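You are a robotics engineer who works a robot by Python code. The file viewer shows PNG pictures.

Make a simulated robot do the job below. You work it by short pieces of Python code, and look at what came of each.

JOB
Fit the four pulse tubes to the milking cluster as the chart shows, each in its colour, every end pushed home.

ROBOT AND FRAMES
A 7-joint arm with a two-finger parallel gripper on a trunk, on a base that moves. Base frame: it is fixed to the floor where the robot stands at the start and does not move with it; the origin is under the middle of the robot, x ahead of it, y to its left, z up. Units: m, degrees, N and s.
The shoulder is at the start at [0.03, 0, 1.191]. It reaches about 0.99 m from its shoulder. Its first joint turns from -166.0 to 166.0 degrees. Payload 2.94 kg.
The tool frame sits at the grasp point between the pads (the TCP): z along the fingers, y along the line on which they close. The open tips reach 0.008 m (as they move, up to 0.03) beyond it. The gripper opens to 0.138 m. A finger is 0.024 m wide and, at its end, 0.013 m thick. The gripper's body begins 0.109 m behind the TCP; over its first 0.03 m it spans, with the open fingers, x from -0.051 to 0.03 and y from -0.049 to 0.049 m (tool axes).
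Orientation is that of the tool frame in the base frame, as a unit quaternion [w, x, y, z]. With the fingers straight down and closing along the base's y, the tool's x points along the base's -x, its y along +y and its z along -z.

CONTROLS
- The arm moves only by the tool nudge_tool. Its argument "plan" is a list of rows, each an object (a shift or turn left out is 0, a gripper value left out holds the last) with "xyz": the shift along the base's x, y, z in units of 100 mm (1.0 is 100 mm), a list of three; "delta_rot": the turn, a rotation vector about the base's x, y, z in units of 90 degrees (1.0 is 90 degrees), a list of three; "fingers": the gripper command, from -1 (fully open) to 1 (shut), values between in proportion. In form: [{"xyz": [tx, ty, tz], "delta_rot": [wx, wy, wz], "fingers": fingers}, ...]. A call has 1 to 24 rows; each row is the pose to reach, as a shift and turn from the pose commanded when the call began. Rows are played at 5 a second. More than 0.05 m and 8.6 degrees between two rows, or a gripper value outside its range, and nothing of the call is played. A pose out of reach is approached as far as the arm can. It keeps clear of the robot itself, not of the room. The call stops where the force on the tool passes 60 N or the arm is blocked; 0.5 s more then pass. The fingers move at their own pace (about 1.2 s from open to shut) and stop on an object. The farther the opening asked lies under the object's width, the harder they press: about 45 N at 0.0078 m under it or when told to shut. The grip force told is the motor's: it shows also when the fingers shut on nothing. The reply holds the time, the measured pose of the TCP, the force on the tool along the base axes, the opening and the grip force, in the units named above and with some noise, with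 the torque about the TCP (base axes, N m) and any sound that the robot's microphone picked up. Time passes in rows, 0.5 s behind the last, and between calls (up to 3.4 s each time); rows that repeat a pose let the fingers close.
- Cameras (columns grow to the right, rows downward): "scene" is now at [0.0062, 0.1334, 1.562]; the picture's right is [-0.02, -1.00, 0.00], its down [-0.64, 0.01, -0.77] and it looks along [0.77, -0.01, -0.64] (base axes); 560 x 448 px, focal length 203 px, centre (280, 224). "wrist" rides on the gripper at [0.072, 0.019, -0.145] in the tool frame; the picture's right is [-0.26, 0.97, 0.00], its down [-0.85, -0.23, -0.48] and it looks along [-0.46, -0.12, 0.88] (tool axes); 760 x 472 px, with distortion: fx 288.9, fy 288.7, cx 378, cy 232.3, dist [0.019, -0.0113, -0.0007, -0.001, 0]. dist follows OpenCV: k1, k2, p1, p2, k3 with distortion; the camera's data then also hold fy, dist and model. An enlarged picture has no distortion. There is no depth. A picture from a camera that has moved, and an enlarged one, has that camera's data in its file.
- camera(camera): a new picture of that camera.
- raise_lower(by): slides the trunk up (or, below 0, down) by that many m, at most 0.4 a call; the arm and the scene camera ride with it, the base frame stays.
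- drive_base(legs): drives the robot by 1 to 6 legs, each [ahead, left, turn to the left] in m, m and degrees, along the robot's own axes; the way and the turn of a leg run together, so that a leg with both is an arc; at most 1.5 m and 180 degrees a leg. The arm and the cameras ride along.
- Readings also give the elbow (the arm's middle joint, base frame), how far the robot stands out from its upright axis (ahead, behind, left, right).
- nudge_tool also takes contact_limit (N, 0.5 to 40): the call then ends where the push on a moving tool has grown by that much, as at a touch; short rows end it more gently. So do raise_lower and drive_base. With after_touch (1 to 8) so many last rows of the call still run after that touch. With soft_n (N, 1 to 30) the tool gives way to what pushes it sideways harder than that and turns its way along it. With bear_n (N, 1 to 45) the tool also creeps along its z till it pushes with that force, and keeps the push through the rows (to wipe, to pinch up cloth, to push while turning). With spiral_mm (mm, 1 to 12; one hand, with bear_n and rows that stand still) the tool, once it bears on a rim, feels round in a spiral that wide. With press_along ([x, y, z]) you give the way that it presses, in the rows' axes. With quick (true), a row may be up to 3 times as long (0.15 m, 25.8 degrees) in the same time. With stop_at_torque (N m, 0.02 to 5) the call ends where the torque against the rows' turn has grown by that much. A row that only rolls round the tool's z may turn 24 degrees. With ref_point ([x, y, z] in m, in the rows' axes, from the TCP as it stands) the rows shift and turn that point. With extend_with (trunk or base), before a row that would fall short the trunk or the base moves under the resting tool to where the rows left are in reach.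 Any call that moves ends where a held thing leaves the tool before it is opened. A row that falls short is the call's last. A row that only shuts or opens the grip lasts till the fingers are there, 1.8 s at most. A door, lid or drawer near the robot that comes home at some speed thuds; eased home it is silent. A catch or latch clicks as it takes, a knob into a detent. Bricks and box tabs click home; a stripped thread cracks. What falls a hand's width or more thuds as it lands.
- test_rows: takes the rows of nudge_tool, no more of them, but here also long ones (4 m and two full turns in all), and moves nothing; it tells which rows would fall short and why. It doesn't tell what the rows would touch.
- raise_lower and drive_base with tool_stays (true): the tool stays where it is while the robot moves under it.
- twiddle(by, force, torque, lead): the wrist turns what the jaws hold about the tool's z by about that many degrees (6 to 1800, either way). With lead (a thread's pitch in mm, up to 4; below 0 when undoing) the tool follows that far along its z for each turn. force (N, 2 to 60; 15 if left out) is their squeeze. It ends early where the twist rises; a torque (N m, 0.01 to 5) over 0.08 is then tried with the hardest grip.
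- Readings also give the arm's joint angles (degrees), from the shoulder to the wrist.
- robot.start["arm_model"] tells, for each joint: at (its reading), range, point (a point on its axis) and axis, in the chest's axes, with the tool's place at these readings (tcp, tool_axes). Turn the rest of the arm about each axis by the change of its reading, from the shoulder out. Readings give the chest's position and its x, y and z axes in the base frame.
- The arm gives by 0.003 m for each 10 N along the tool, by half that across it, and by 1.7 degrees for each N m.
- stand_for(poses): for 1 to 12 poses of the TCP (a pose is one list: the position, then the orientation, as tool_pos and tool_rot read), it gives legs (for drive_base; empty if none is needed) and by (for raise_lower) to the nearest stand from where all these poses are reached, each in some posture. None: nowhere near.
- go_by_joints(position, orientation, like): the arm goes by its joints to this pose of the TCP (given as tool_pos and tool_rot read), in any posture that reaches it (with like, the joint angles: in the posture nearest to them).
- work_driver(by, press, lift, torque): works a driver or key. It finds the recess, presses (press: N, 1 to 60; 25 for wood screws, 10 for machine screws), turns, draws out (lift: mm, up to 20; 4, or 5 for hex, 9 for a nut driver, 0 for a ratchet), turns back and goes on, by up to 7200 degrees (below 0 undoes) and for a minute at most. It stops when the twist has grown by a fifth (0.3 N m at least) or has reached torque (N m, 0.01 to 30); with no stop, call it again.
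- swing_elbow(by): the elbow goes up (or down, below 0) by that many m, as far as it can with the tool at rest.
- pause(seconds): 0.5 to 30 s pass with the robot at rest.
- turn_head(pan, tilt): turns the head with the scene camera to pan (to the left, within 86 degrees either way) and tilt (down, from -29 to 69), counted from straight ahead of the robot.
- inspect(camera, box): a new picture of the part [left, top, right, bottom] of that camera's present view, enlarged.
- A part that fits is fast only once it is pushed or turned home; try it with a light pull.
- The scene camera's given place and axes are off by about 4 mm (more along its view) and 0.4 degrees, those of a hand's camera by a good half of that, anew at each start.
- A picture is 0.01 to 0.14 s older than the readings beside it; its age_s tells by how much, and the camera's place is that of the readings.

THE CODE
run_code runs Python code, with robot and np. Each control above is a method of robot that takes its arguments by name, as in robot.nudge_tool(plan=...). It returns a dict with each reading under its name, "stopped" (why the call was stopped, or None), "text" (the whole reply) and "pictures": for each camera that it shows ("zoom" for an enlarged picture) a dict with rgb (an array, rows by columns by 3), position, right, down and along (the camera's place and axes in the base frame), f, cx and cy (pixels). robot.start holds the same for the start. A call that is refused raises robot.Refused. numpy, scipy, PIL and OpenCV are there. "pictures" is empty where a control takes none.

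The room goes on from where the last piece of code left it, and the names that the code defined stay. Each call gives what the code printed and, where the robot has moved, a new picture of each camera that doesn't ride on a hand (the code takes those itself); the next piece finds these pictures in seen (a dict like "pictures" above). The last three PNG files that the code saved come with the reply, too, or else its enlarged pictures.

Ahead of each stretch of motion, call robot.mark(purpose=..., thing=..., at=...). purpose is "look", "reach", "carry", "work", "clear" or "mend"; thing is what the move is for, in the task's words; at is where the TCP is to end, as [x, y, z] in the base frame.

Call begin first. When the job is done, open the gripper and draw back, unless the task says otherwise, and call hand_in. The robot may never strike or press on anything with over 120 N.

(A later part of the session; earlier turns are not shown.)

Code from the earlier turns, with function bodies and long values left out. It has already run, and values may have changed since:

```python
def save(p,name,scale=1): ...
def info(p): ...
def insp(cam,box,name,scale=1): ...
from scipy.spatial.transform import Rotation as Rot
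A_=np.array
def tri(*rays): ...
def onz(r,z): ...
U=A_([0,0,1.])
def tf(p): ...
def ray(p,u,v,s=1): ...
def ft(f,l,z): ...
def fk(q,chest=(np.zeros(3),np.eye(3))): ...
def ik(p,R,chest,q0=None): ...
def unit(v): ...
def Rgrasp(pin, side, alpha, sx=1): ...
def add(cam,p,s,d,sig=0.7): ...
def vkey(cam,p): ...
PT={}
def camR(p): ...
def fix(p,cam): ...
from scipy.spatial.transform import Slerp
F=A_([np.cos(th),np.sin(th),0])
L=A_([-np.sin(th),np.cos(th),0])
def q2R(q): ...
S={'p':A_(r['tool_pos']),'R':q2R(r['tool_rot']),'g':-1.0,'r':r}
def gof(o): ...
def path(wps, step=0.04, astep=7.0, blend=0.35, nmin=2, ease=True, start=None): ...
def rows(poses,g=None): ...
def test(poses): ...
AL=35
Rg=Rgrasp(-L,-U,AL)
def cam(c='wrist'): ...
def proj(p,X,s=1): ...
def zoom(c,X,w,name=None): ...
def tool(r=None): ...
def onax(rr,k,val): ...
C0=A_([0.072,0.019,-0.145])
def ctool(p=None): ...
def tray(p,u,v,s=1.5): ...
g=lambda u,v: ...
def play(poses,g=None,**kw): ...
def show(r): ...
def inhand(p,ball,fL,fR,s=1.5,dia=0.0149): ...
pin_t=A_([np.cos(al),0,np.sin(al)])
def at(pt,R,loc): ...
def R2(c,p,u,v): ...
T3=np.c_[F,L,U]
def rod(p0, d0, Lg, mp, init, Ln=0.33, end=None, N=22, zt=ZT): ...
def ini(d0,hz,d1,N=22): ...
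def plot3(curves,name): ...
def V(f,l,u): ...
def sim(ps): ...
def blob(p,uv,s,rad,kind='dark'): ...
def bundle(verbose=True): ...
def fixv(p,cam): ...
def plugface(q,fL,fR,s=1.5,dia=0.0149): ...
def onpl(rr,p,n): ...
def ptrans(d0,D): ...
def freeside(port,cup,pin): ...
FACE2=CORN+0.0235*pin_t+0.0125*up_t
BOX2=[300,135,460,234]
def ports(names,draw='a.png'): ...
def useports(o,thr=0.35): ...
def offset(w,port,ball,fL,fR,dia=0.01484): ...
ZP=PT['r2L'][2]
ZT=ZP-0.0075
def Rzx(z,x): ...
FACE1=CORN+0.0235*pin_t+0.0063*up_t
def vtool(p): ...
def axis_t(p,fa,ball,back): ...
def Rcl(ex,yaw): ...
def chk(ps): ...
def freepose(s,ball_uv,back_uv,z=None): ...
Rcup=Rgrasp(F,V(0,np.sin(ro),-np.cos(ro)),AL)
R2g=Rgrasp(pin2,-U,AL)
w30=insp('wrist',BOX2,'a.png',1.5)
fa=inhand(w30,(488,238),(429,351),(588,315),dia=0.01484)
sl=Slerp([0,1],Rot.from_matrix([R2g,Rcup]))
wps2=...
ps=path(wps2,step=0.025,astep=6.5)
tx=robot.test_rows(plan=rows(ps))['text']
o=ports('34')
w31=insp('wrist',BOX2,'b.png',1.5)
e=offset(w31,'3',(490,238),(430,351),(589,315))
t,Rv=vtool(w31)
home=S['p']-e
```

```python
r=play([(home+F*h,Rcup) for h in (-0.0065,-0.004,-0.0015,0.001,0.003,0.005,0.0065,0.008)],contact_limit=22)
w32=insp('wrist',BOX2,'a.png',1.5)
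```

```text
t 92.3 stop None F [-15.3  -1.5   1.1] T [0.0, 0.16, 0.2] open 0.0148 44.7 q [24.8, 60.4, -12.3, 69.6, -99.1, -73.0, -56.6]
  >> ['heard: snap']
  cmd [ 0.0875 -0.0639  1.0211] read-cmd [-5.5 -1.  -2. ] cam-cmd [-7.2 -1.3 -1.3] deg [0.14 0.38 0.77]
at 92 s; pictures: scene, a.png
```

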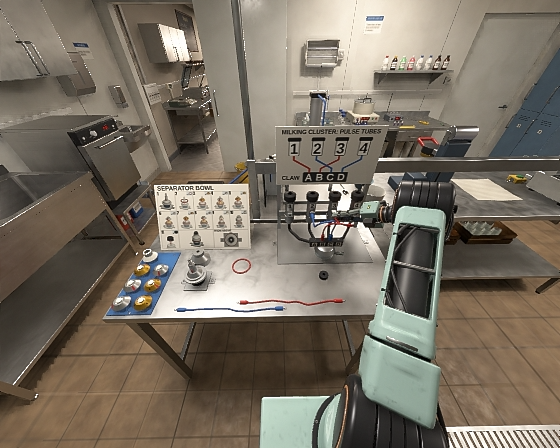

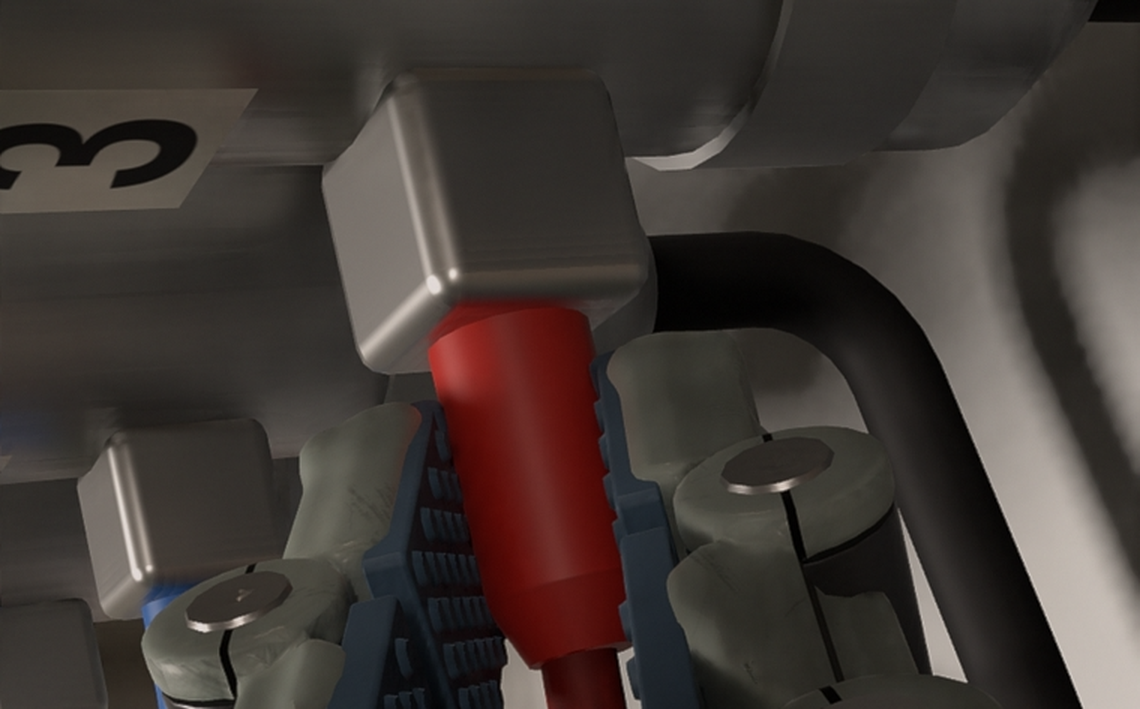

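```python
robot.mark(purpose='work',thing='red pulse tube in cup 3, light pull',at=(home-F*0.001).tolist())
r=play([(home+F*h,Rcup) for h in (0.003,-0.001,-0.001,-0.001)])
w32=insp('wrist',BOX2,'a.png',1.5)
gp=at(PT['r1R']+L*0.009,Rg,FACE1)[0];hover=gp+U*0.03+L*0.008
Rn=S['R']
wps=[(S['p']-Rn[:,2]*0.05,Rn),(ft(-0.02,-0.21,1.07),Rzx(V(0.75,-0.15,-0.62),V(0.1,-0.95,0.3))),(ft(-0.16,-0.14,0.99),Rzx(V(0.25,-0.4,-0.88),V(0,-0.9,0.4))),(hover,Rg)]
ps=path(wps,step=0.035,astep=7);print(len(ps));sim(ps[::2]+ps[-1:]);test(ps)
```

```text
t 93.2 stop None F [ 4.6 -0.5  1.2] T [-0.03, -0.04, -0.07] open 0.0148 44.5 q [24.8, 59.4, -12.2, 71.7, -98.1, -72.3, -58.2]
  >> ['mean force: [4.29, -0.66, -0.8]']
  cmd [ 0.0785 -0.0639  1.0211] read-cmd [ 3.1 -0.5 -2.3] cam-cmd [ 1.6 -0.1 -1.7] deg [ 0.26 -0.16  0.06]
23
[ 25.  58. -13.  73. -99. -73. -58.] 0.0
[ 27.  53. -14.  79. -98. -73. -59.] 0.0
[ 26.  46. -16.  91. -92. -64. -60.] 0.0
[ 24.  40. -18. 101. -85. -53. -59.] 0.0
[ 21.  34. -20. 108. -76. -42. -59.] 0.0
[ 16.  30. -22. 113. -67. -30. -59.] 0.0
[ 10.  26. -22. 119. -65. -15. -57.] 0.0
[-16.  29. -45. 124. -98. -11. -14.] 0.0
[ -40.   45.  -67.  126. -114.  -21.   15.] 0.0
[ -54.   57.  -71.  129. -119.  -27.   33.] 0.0
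[ -66.   68.  -72.  128. -124.  -36.   50.] 0.0
[ -71.   73.  -72.  126. -126.  -42.   59.] 0.0
[ -71.   73.  -72.  126. -126.  -42.   59.] 0.0
every row is in reach
at 93 s; pictures: scene, a.png
```

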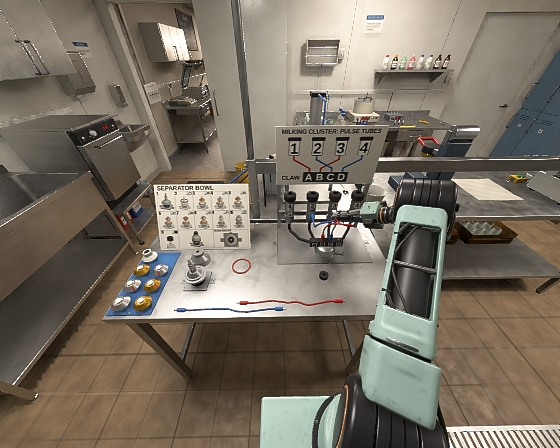

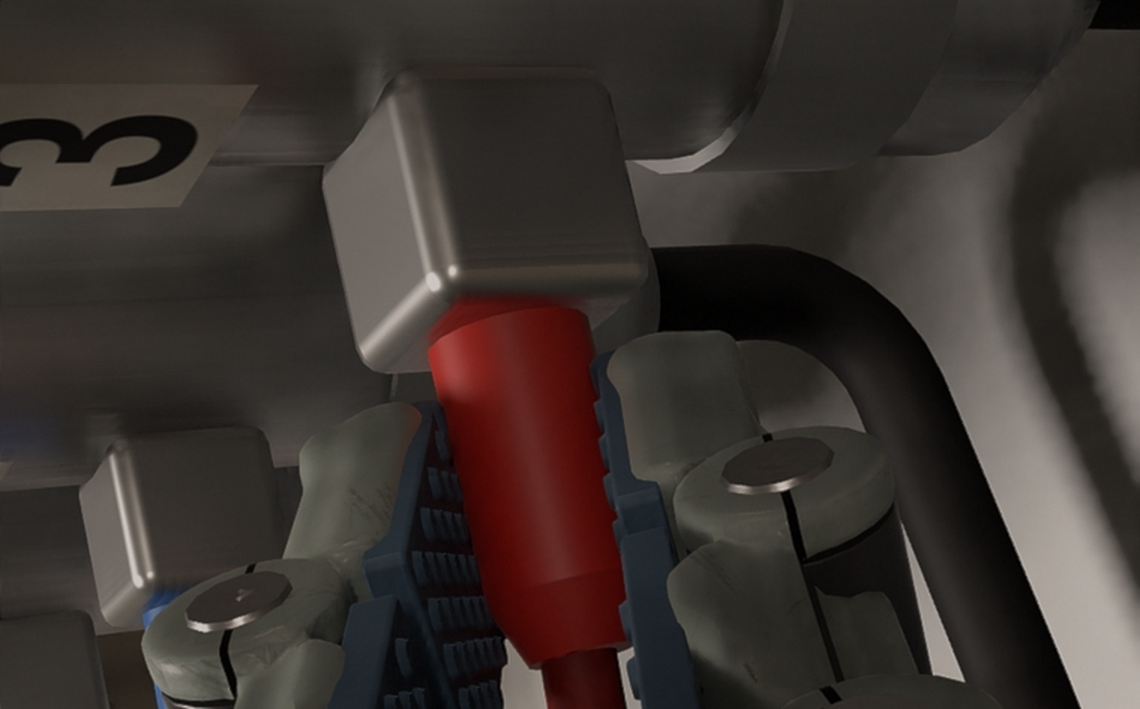

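```python
wps=[(S['p']-Rn[:,2]*0.05,Rn),(ft(-0.04,-0.21,1.06),Rzx(V(0.66,-0.42,-0.62),V(-0.25,-0.9,0.35))),(ft(-0.16,-0.14,0.99),Rzx(V(0.25,-0.5,-0.83),V(-0.1,-0.85,0.48))),(hover,Rg)]
ps=path(wps,step=0.036,astep=7.4);print(len(ps));sim(ps[::2]+ps[-1:]);test(ps);chk(ps)
for p,R in ps[::2]: print(tf(p),tf(p+R@A_([-0.05,0,-0.11])),tf(p+R@A_([-0.09,0,-0.17])),tf(p+R@C0))
```

```text
24
[ 25.  58. -13.  73. -99. -73. -58.] 0.0
[ 27.  53. -14.  80. -98. -72. -60.] 0.0
[ 26.  45. -16.  94. -90. -62. -62.] 0.0
[ 23.  39. -17. 105. -79. -51. -64.] 0.0
[ 18.  33. -19. 113. -65. -40. -67.] 0.0
[ 10.  30. -24. 118. -47. -30. -72.] 0.0
[ -4.  31. -35. 120. -29. -21. -75.] 0.0
[-16.  31. -44. 123. -24. -10. -75.] 0.0
[-25.  32. -47. 126. -24.   3. -75.] 0.0
[-34.  35. -48. 128. -23.  12. -71.] 0.0
[-43.  40. -46. 129. -20.  19. -65.] 0.0
[-48.  43. -41. 127. -16.  27. -62.] 0.0
[-49.  44. -40. 126. -15.  28. -61.] 0.0
every row is in reach
max step 0.03502535792439415 7.1996569066809935
[ 0.0715 -0.0722  1.0269] [-0.0326 -0.1225  1.0621] [-0.0997 -0.1439  1.0771] [ 0.0473 -0.2142  1.1031]
[ 0.0455 -0.103   1.0446] [-0.062  -0.1442  1.0813] [-0.1306 -0.1599  1.0972] [ 0.0103 -0.2421  1.1221]
[ 0.0287 -0.124   1.0482] [-0.0843 -0.1377  1.089 ] [-0.154  -0.1363  1.1072] [-0.0361 -0.2495  1.1296]
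[ 0.0125 -0.1442  1.051 ] [-0.0988 -0.1292  1.0954] [-0.1654 -0.1104  1.1158] [-0.0782 -0.2488  1.137 ]
[-0.0036 -0.1645  1.0538] [-0.1063 -0.1219  1.1012] [-0.1654 -0.087   1.1232] [-0.1142 -0.2423  1.1448]
[-0.0198 -0.1847  1.0565] [-0.1071 -0.1175  1.1062] [-0.1551 -0.0688  1.1291] [-0.1428 -0.2317  1.1525]
[-0.0375 -0.2028  1.0579] [-0.1042 -0.116   1.1091] [-0.1383 -0.057   1.1327] [-0.164  -0.2178  1.1596]
[-0.0804 -0.1864  1.0364] [-0.129  -0.0924  1.0948] [-0.1528 -0.0298  1.1215] [-0.1886 -0.1867  1.1583]
[-0.1344 -0.1548  1.0049] [-0.1655 -0.0578  1.0699] [-0.1807  0.0062  1.0994] [-0.2122 -0.1483  1.148 ]
[-0.1738 -0.1087  0.9759] [-0.1914 -0.0092  1.0421] [-0.2     0.056   1.0716] [-0.2271 -0.0962  1.1294]
[-0.1999 -0.0495  0.9492] [-0.2087  0.0524  1.0135] [-0.213   0.1187  1.0417] [-0.2365 -0.0311  1.1069]
[-0.2221  0.0009  0.9265] [-0.2236  0.1046  0.9885] [-0.2243  0.1716  1.015 ] [-0.2441  0.0241  1.0863]
at 93 s; pictures: scene
```

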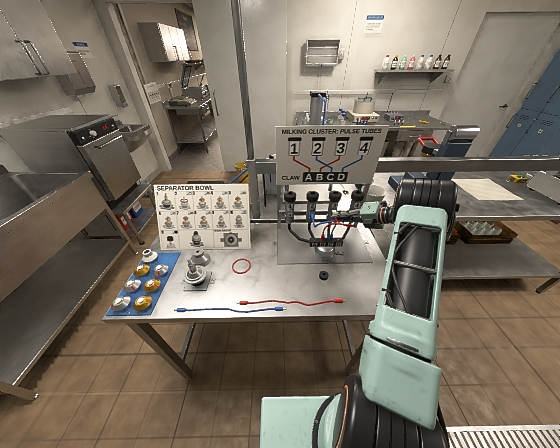

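```python
wps[1]=(ft(-0.04,-0.23,1.06),wps[1][1]);wps[2]=(ft(-0.16,-0.15,0.99),wps[2][1])
ps=path(wps,step=0.04,astep=8.1);print(len(ps));chk(ps)
tx=robot.test_rows(plan=rows(ps))['text'];print(tx)
if 'every row' in tx:
    robot.mark(purpose='reach',thing='second red pulse tube',at=hover.tolist())
    r=play([(S['p'],S['R'])]+ps,gof(0.028))
    save(cam(),'a.png',1.5)
    w33=zoom('wrist',PT['r1R']+L*0.02,160,'b.png')
```

```text
22
max step 0.039463901399168284 7.991440033331599
every row is in reach
t 98.9 stop None F [ 0.8 -0.6  0.6] T [0.02, 0.01, -0.02] open 0.0275 0.1 q [-52.5, 46.0, -45.0, 126.1, -6.6, 27.6, -69.3]
  cmd [-0.2266  0.0113  0.9218] read-cmd [-1.2  0.4 -0.3] cam-cmd [-0.5  0.2 -0.5] deg [0.03 0.01 0.29]
at 99 s; pictures: scene, a.png, b.png
```

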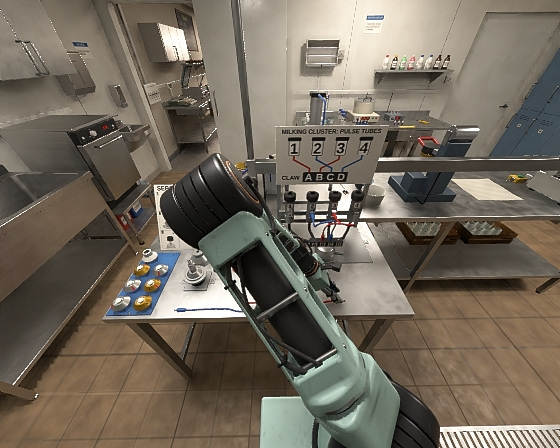

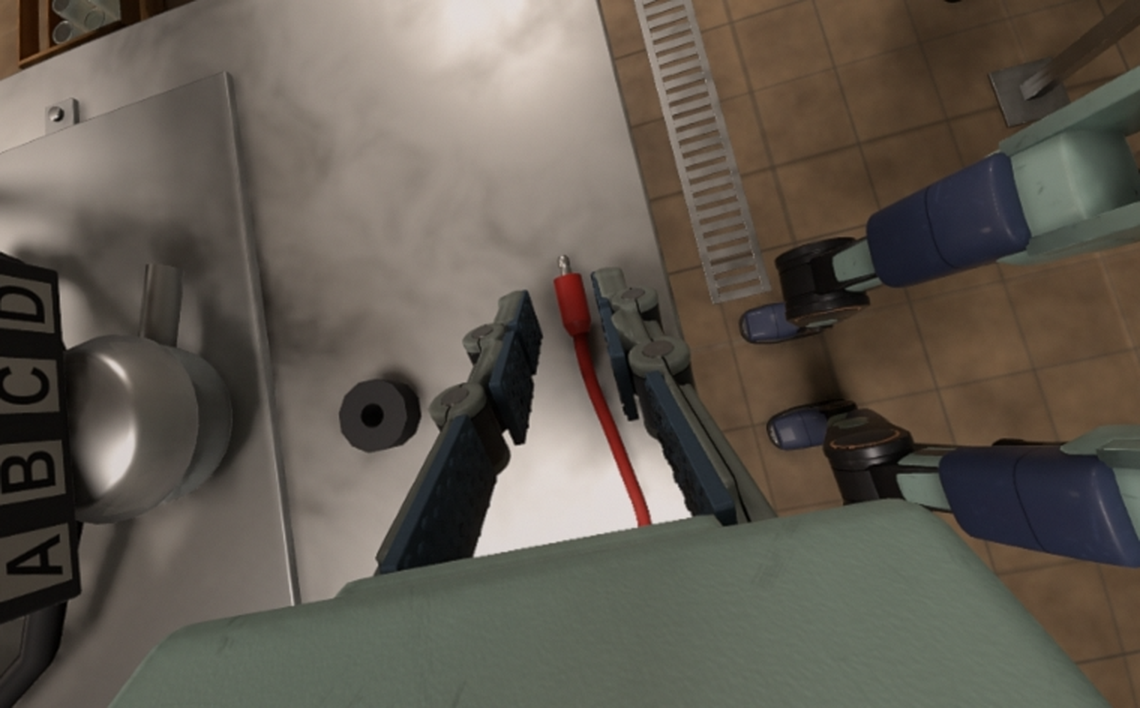

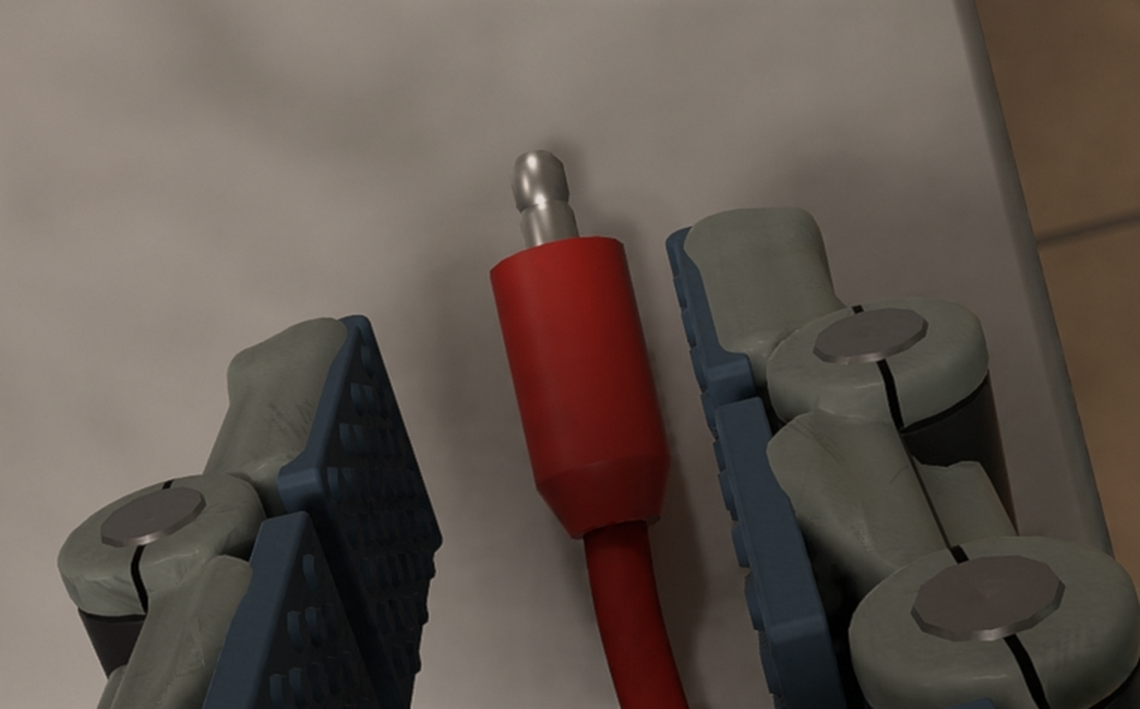

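```python
q=fix(w33,'w');fz=plugface(q,(490,273),(622,243),dia=0.01484);fw=onz(ray(q,556,258,1.5),ZP);print(tf(fz),tf(fw),tf(onz(ray(q,603,473,1.5),ZP)))
t,Rv=ctool(w33);fw=fw*0.7+fz*0.3
gp=S['p']+fw-(t+Rv@FACE1);print(tf(gp))
assert abs(gp[2]-0.8922)<0.0012
robot.mark(purpose='reach',thing='second red pulse tube',at=gp.tolist())
ps=path([(gp,Rg)],step=0.012)
r=play(ps+[ps[-1]]*2,[gof(0.028)]*(len(ps)+1)+[1.0])
w34=insp('wrist',BOX2,'a.png',1.5)
s19=zoom('scene',ft(0,0.02,1.02),80,'b.png')
```

```text
[-0.2269 -0.0281  0.8643] [-0.2271 -0.0273  0.8668] [-0.227  -0.0031  0.8668]
[-0.2267  0.0031  0.8917]
t 101.0 stop None F [-0.3 -0.1 -0.7] T [0.0, -0.01, -0.02] open 0.015 44.4 q [-49.2, 50.5, -41.9, 125.3, -5.7, 23.5, -68.6]
  >> ['mean force: [-0.33, 0.22, 0.31]']
  cmd [-0.2267  0.0031  0.8917] read-cmd [ 0.6  0.2 -0.6] cam-cmd [0.8 1.1 0.2] deg [0.17 0.05 0.31]
at 101 s; pictures: scene, a.png, b.png
```

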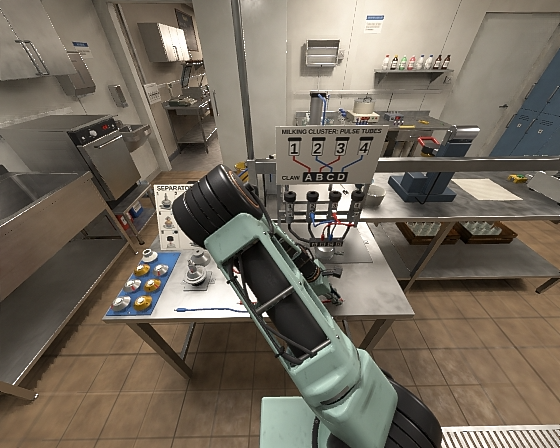

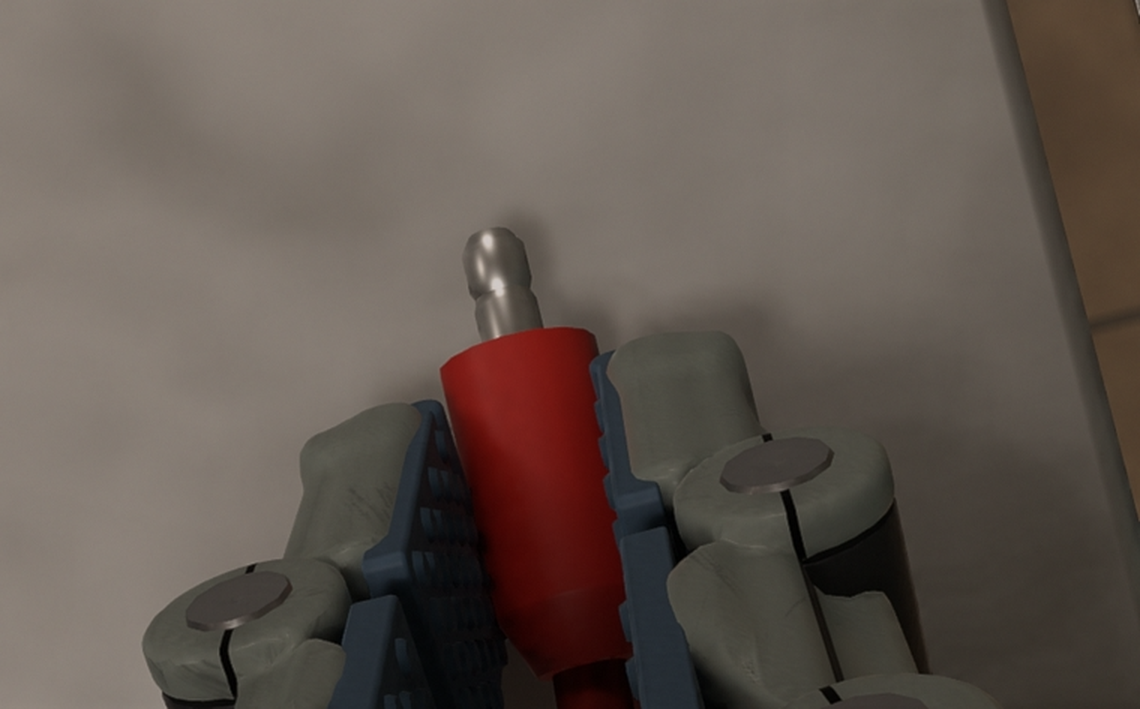

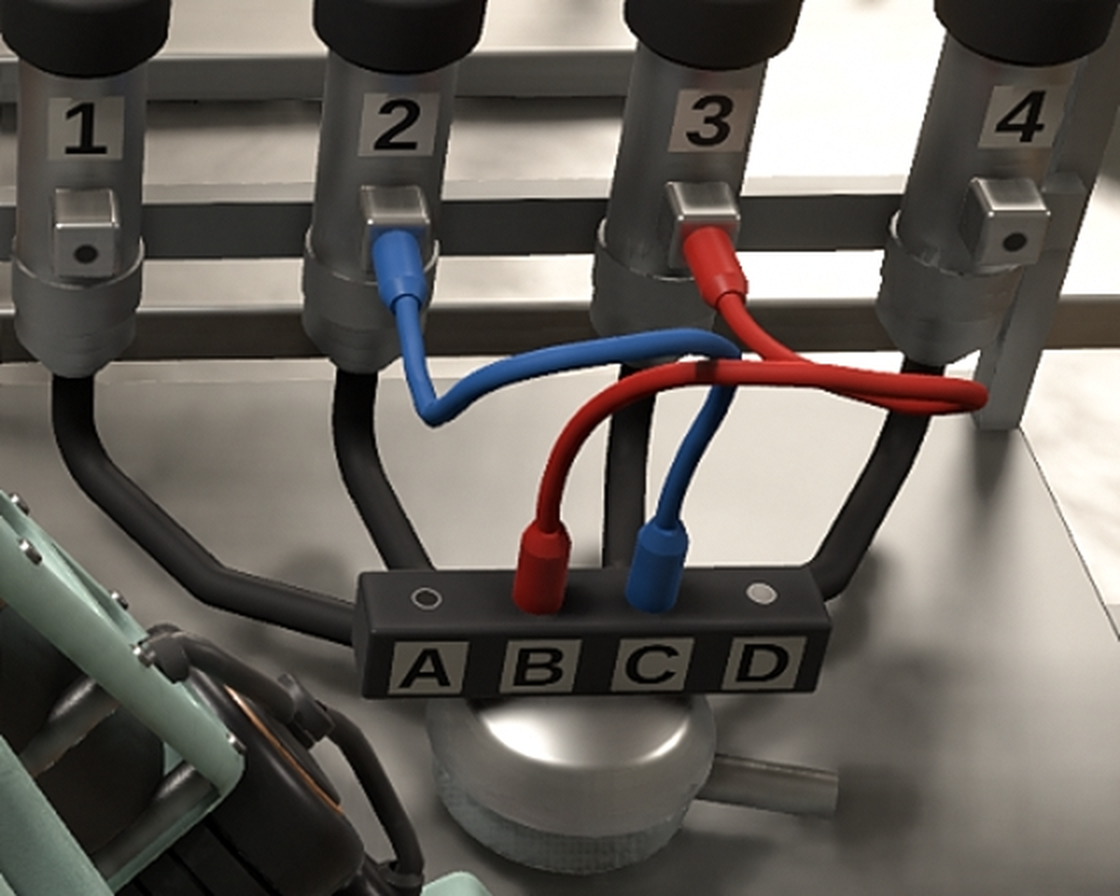

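```python
fa=inhand(w34,(497,261),(440,370),(595,335),dia=0.01484);axis_t(w34,fa,(497,261),(587,667))
RinsA=Rcl((0,0,1),-5)
wps=[at(ft(-0.212,-0.022,0.905),Rgrasp(-V(0.03,0.985,0.17),V(0.15,0,-0.97),AL),FACE1),
     at(ft(-0.115,0.02,0.98),Rgrasp(-V(-0.07,0.75,0.66),V(0.72,0.48,-0.48),AL),FACE1),
     at(ft(-0.035,0.05,0.983),Rgrasp(-V(-0.13,0.28,0.95),V(0.98,0.1,0.1),AL),FACE1),
     at(PT['A']+U*0.02,RinsA,FACE1)]
ps=path(wps,step=0.03,astep=6.3);print(len(ps));sim(ps[::2]+ps[-1:]);test(ps);chk(ps)
D=None
for p,R in ps[2::2]:
    d0=T3.T@(-R@pin_t);P,D=rod(tf(p+R@(FACE1-0.03*pin_t)),d0,0.15,0.1,ini(d0,[0,1,0],[0,1,-.5]) if D is None else D,zt=ZT);print(P[0],P[-1])
```

```text
face [11.9453 -0.516  37.5223] ball on y=0 [20.7398  0.     37.9066]
len 39.5 yaw 0.17
24
[-49.  48. -43. 126.  -6.  23. -69.] 0.0
[-47.  38. -44. 131.  -5.  18. -70.] 0.0
[-42.  29. -43. 134.  -4.  11. -71.] 0.0
[-33.  22. -36. 137.  -2.   3. -72.] 0.0
[-15.  16. -21. 140.  -7.  -6. -65.] 0.0
[ -3.  15. -11. 142. -17. -16. -51.] 0.0
[ -0.  17.  -8. 143. -16. -26. -43.] 0.0
[  1.  21.  -6. 143. -10. -35. -36.] 0.0
[  1.  25.  -4. 143.  -4. -44. -30.] 0.0
[  1.  30.  -1. 142.   2. -52. -22.] 0.0
[  2.  30.   2. 138.   6. -48. -15.] 0.0
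[  5.  30.   5. 133.   8. -38.  -8.] 0.0
[  5.  30.   5. 132.   8. -36.  -6.] 0.0
every row is in reach
max step 0.017619108399194776 6.176036646720367
[-0.2102  0.0082  0.9038] [-0.199   0.374   0.8632]
[-0.1887  0.0165  0.9297] [-0.1736  0.3765  0.8631]
[-0.1649  0.0256  0.9517] [-0.1542  0.377   0.8631]
[-0.1415  0.0341  0.9745] [-0.1448  0.3718  0.8632]
[-0.1192  0.0416  0.9943] [-0.1392  0.3618  0.8632]
[-0.0992  0.0471  1.0025] [-0.1222  0.3535  0.8632]
[-0.0805  0.0512  1.0054] [-0.1062  0.3454  0.8632]
[-0.0624  0.0547  1.0082] [-0.1062  0.3336  0.8632]
[-0.0444  0.057   1.0105] [-0.1248  0.3144  0.8633]
[-0.0228  0.0556  1.0109] [-0.1203  0.2912  0.8633]
[-0.002   0.0522  1.0098] [-0.0902  0.289   0.8783]
at 101 s; pictures: scene
```

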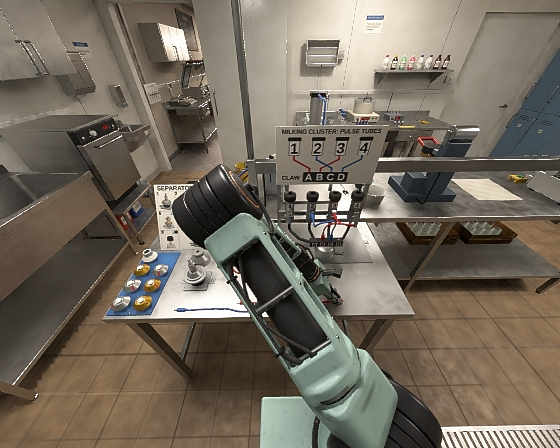

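```python
wps[1]=at(ft(-0.115,0.005,0.98),Rgrasp(-V(-0.11,0.75,0.65),V(0.72,0.5,-0.46),AL),FACE1)
ps=path(wps,step=0.03,astep=6.4);print(len(ps));chk(ps)
tx=robot.test_rows(plan=rows(ps))['text'];print(tx)
if 'every row' in tx:
    robot.mark(purpose='carry',thing='second red pulse tube to claw port A',at=wps[-1][0].tolist())
    r=play(ps)
    save(cam(),'a.png',1.5)
    w35=insp('wrist',BOX2,'b.png',1.5)
    s20=zoom('scene',ft(-0.05,0.15,0.95),130,'c.png')
```

```text
24
max step 0.017570845369932545 6.229355269961972
every row is in reach
t 106.3 stop None F [-0.1 -1.  -0.1] T [-0.05, 0.0, -0.01] open 0.015 45.5 q [15.1, 30.9, 16.0, 131.4, 12.5, -37.5, -15.1]
  cmd [-0.0228  0.0537  1.0104] read-cmd [ 0.8 -0.1 -1. ] cam-cmd [ 0.9  1.5 -1.7] deg [-0.29  0.01  0.18]
at 108 s; pictures: scene, a.png, b.png, c.png
```

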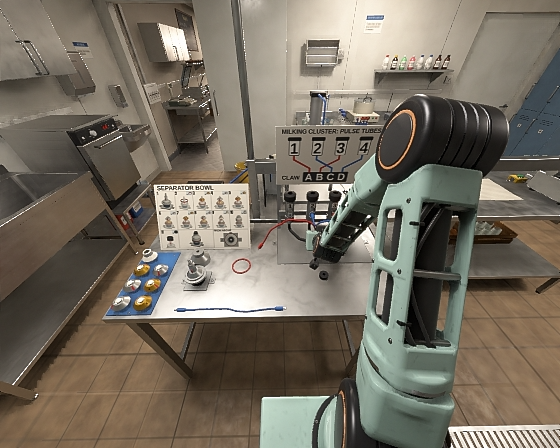

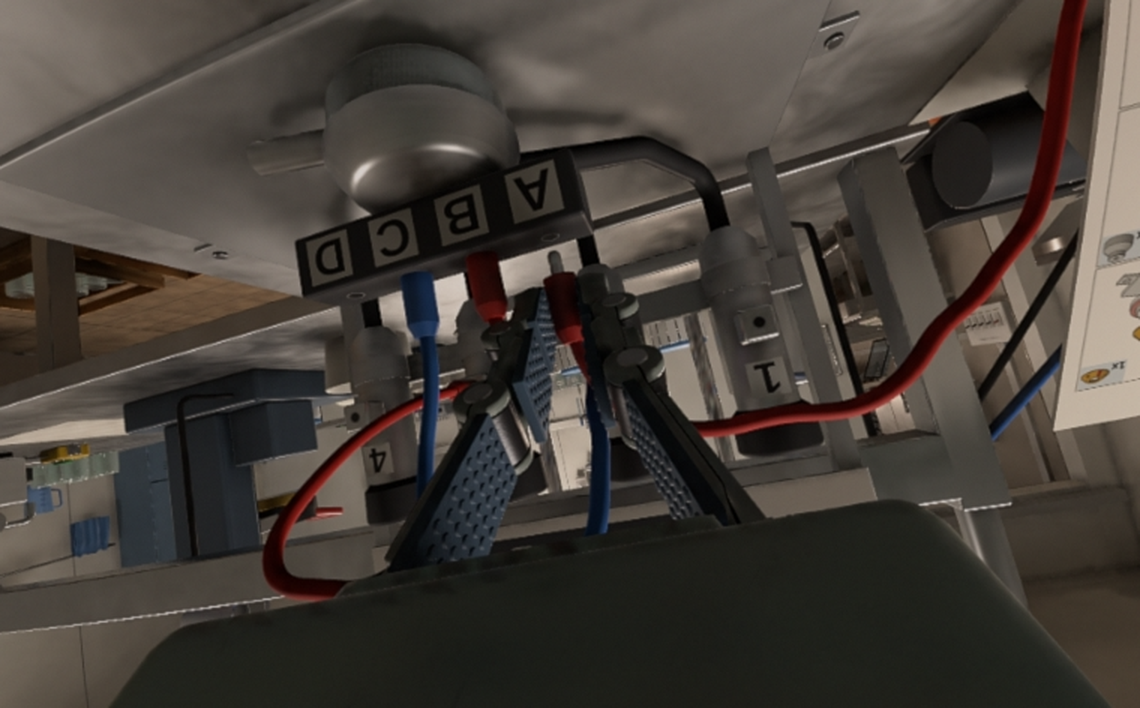

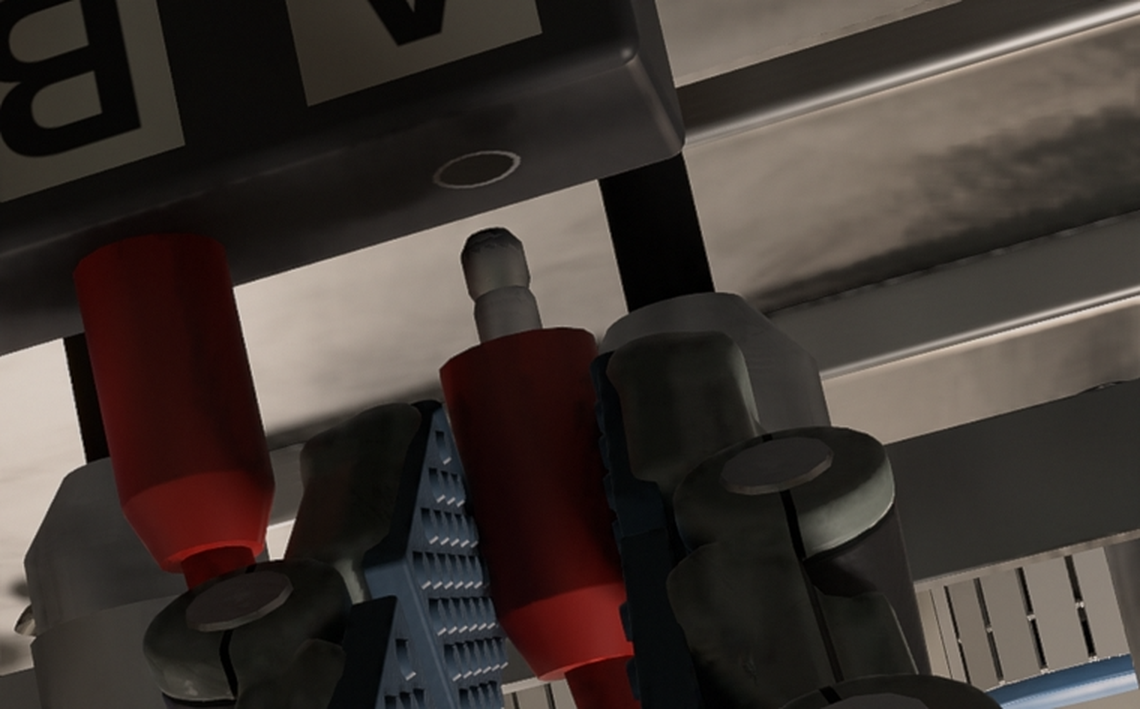

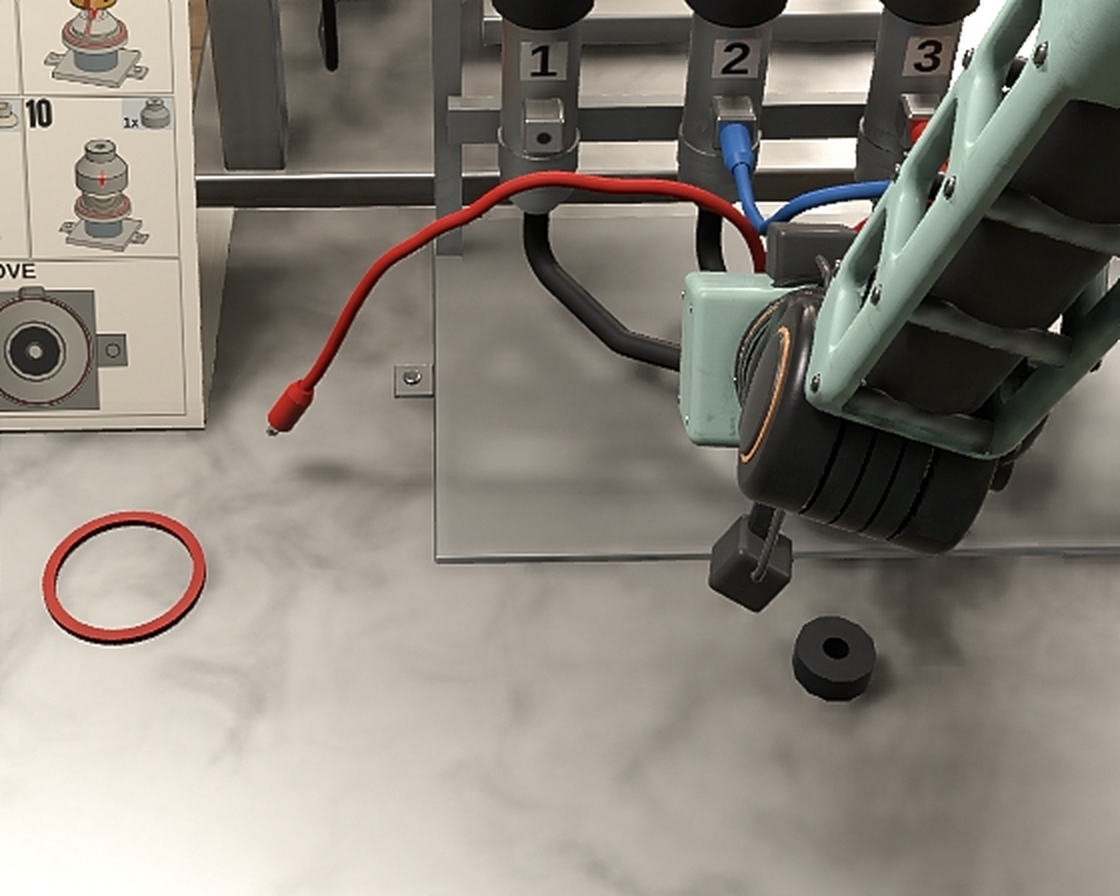

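```python
RinsA=Rcl((0,0,1),13)
tg=at(PT['A']+U*0.017,RinsA,FACE1)
ps=path([tg],astep=3.2)
r=play(ps)
save(cam(),'a.png',1.5)
w35=insp('wrist',BOX2,'b.png',1.5)
s20=zoom('scene',ft(-0.05,0.15,0.95),130,'c.png')
```

```text
t 112.9 stop None F [ 0.4 -0.4  0.4] T [-0.01, -0.01, 0.0] open 0.015 44.9 q [34.7, 34.0, 24.8, 128.9, -25.5, -31.4, -4.9]
  cmd [-0.0223  0.0459  1.0074] read-cmd [-1.6  0.6 -0.9] cam-cmd [-1.2  0.2 -1. ] deg [ 0.08  0.1  -0.11]
at 114 s; pictures: scene, a.png, b.png, c.png
```

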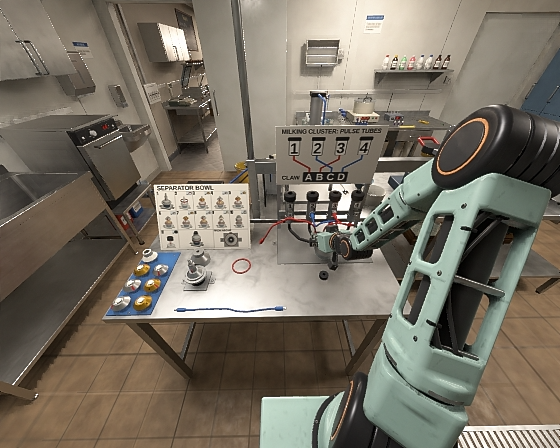

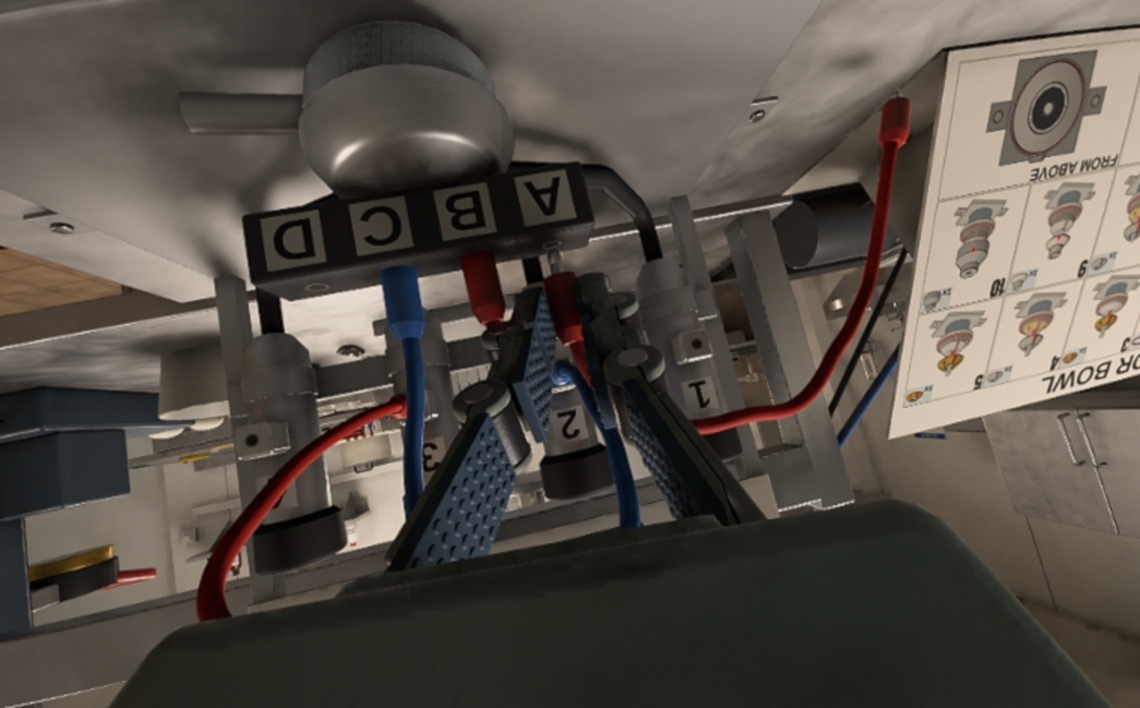

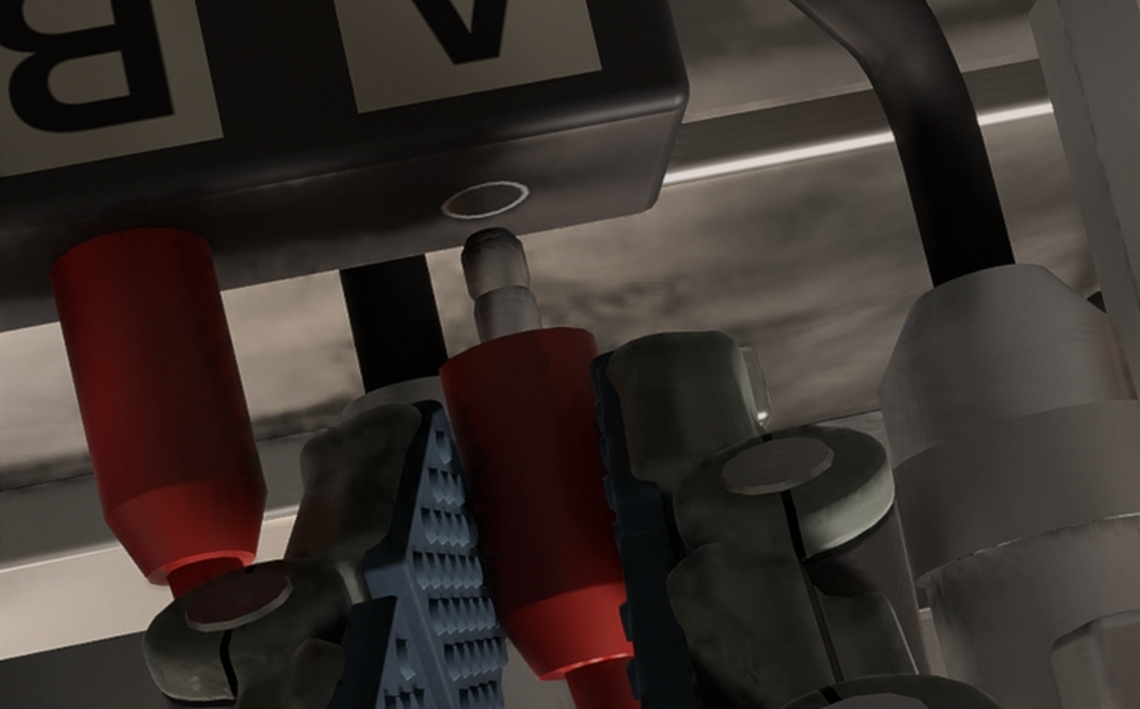

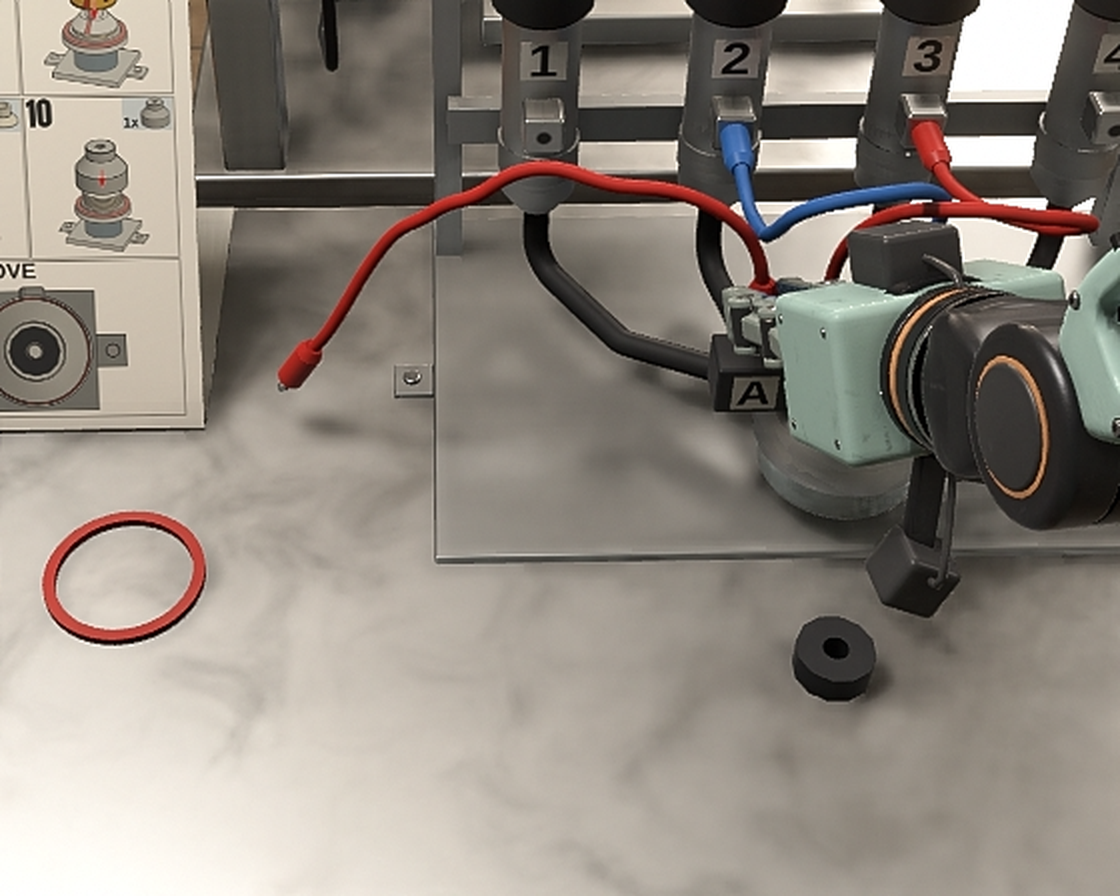

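```python
save(cam(),'a.png',1.5)
s21=zoom('scene',ft(-0.05,0.15,0.95),130,'c.png')
w36=insp('wrist',[520,40,680,139],'b.png',1.5)
```

```text
at 119 s; pictures: a.png, c.png, b.png
```

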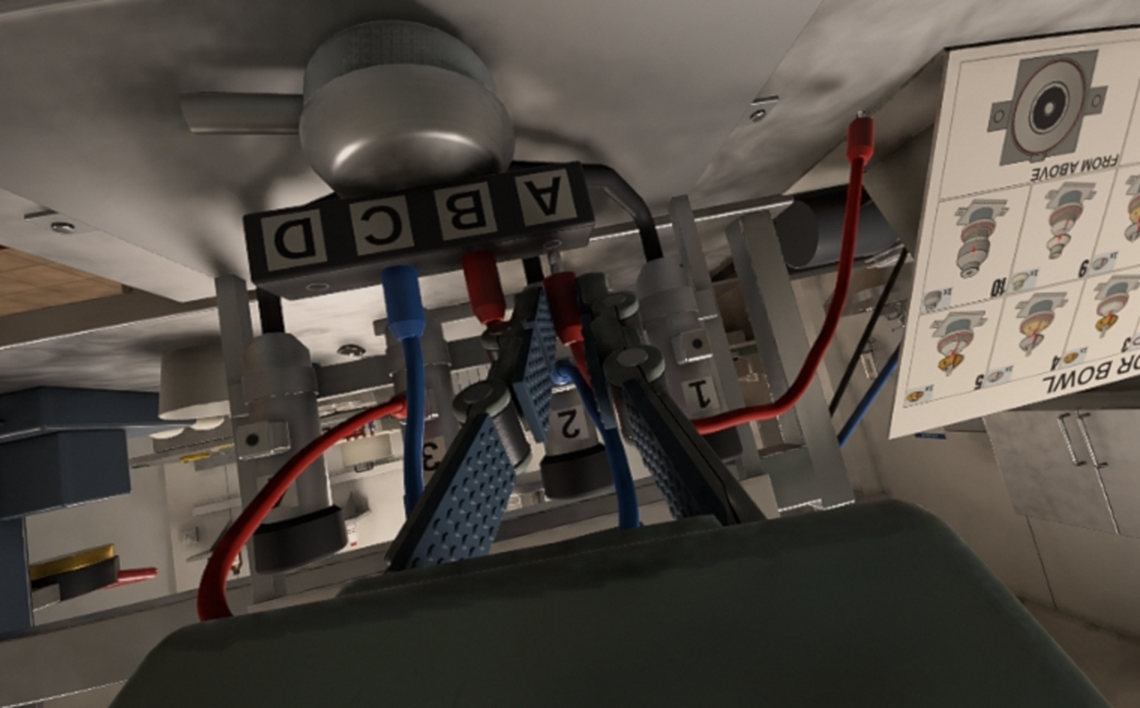

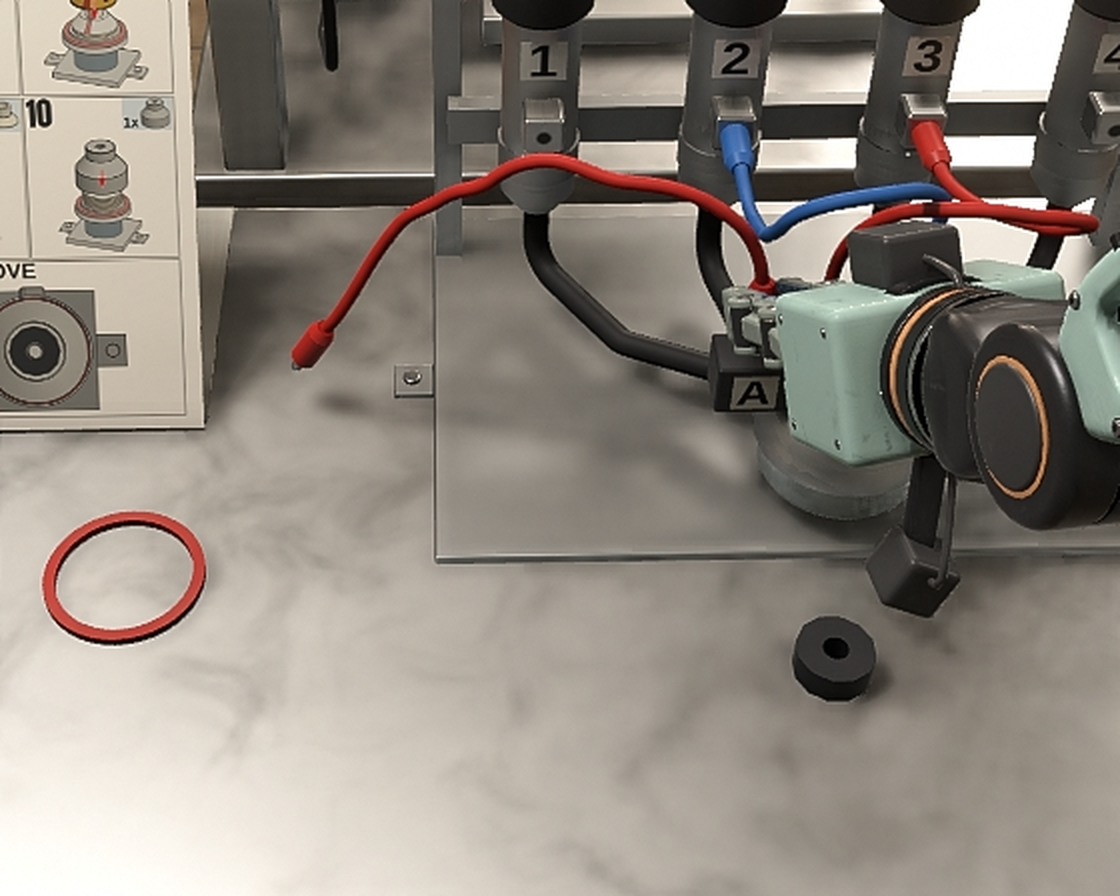

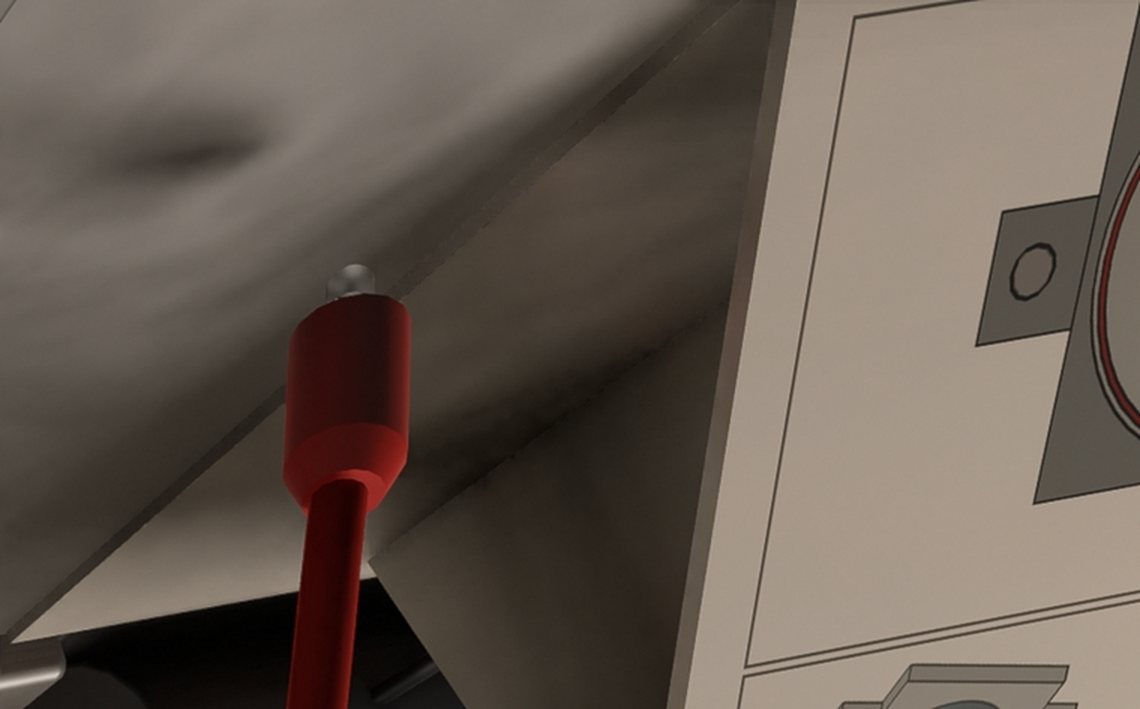

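```python
ball,e1=tri(R2('s',s21,297,367),R2('w',w36,350,289));back,e2=tri(R2('s',s21,325,328),R2('w',w36,342,494))
print(tf(ball),e1,tf(back),e2,np.linalg.norm(ball-back),T3.T@unit(ball-back))
wf=cam();sf=cam('scene')
print('chart bottom',tf(tri(R2('s',s21,204,428),R2('w',wf,945,50))[0]),'top',tf(tri(ray(fix(sf,'s'),247.5,184),R2('w',wf,889,438))[0]))
s22=zoom('scene',ft(-0.05,0.15,0.95),130,'c.png')
w37=insp('wrist',[520,40,680,139],'b.png',1.5)
```

```text
[0.0746 0.2847 0.8827] [0.74, 0.74] [0.0688 0.2674 0.9166] [0.35, 0.35] 0.038544048556388835 [ 0.15    0.4482 -0.8813]
chart bottom [0.0487 0.3358 0.8613] top [0.1966 0.3378 1.1228]
at 121 s; pictures: c.png, b.png
```

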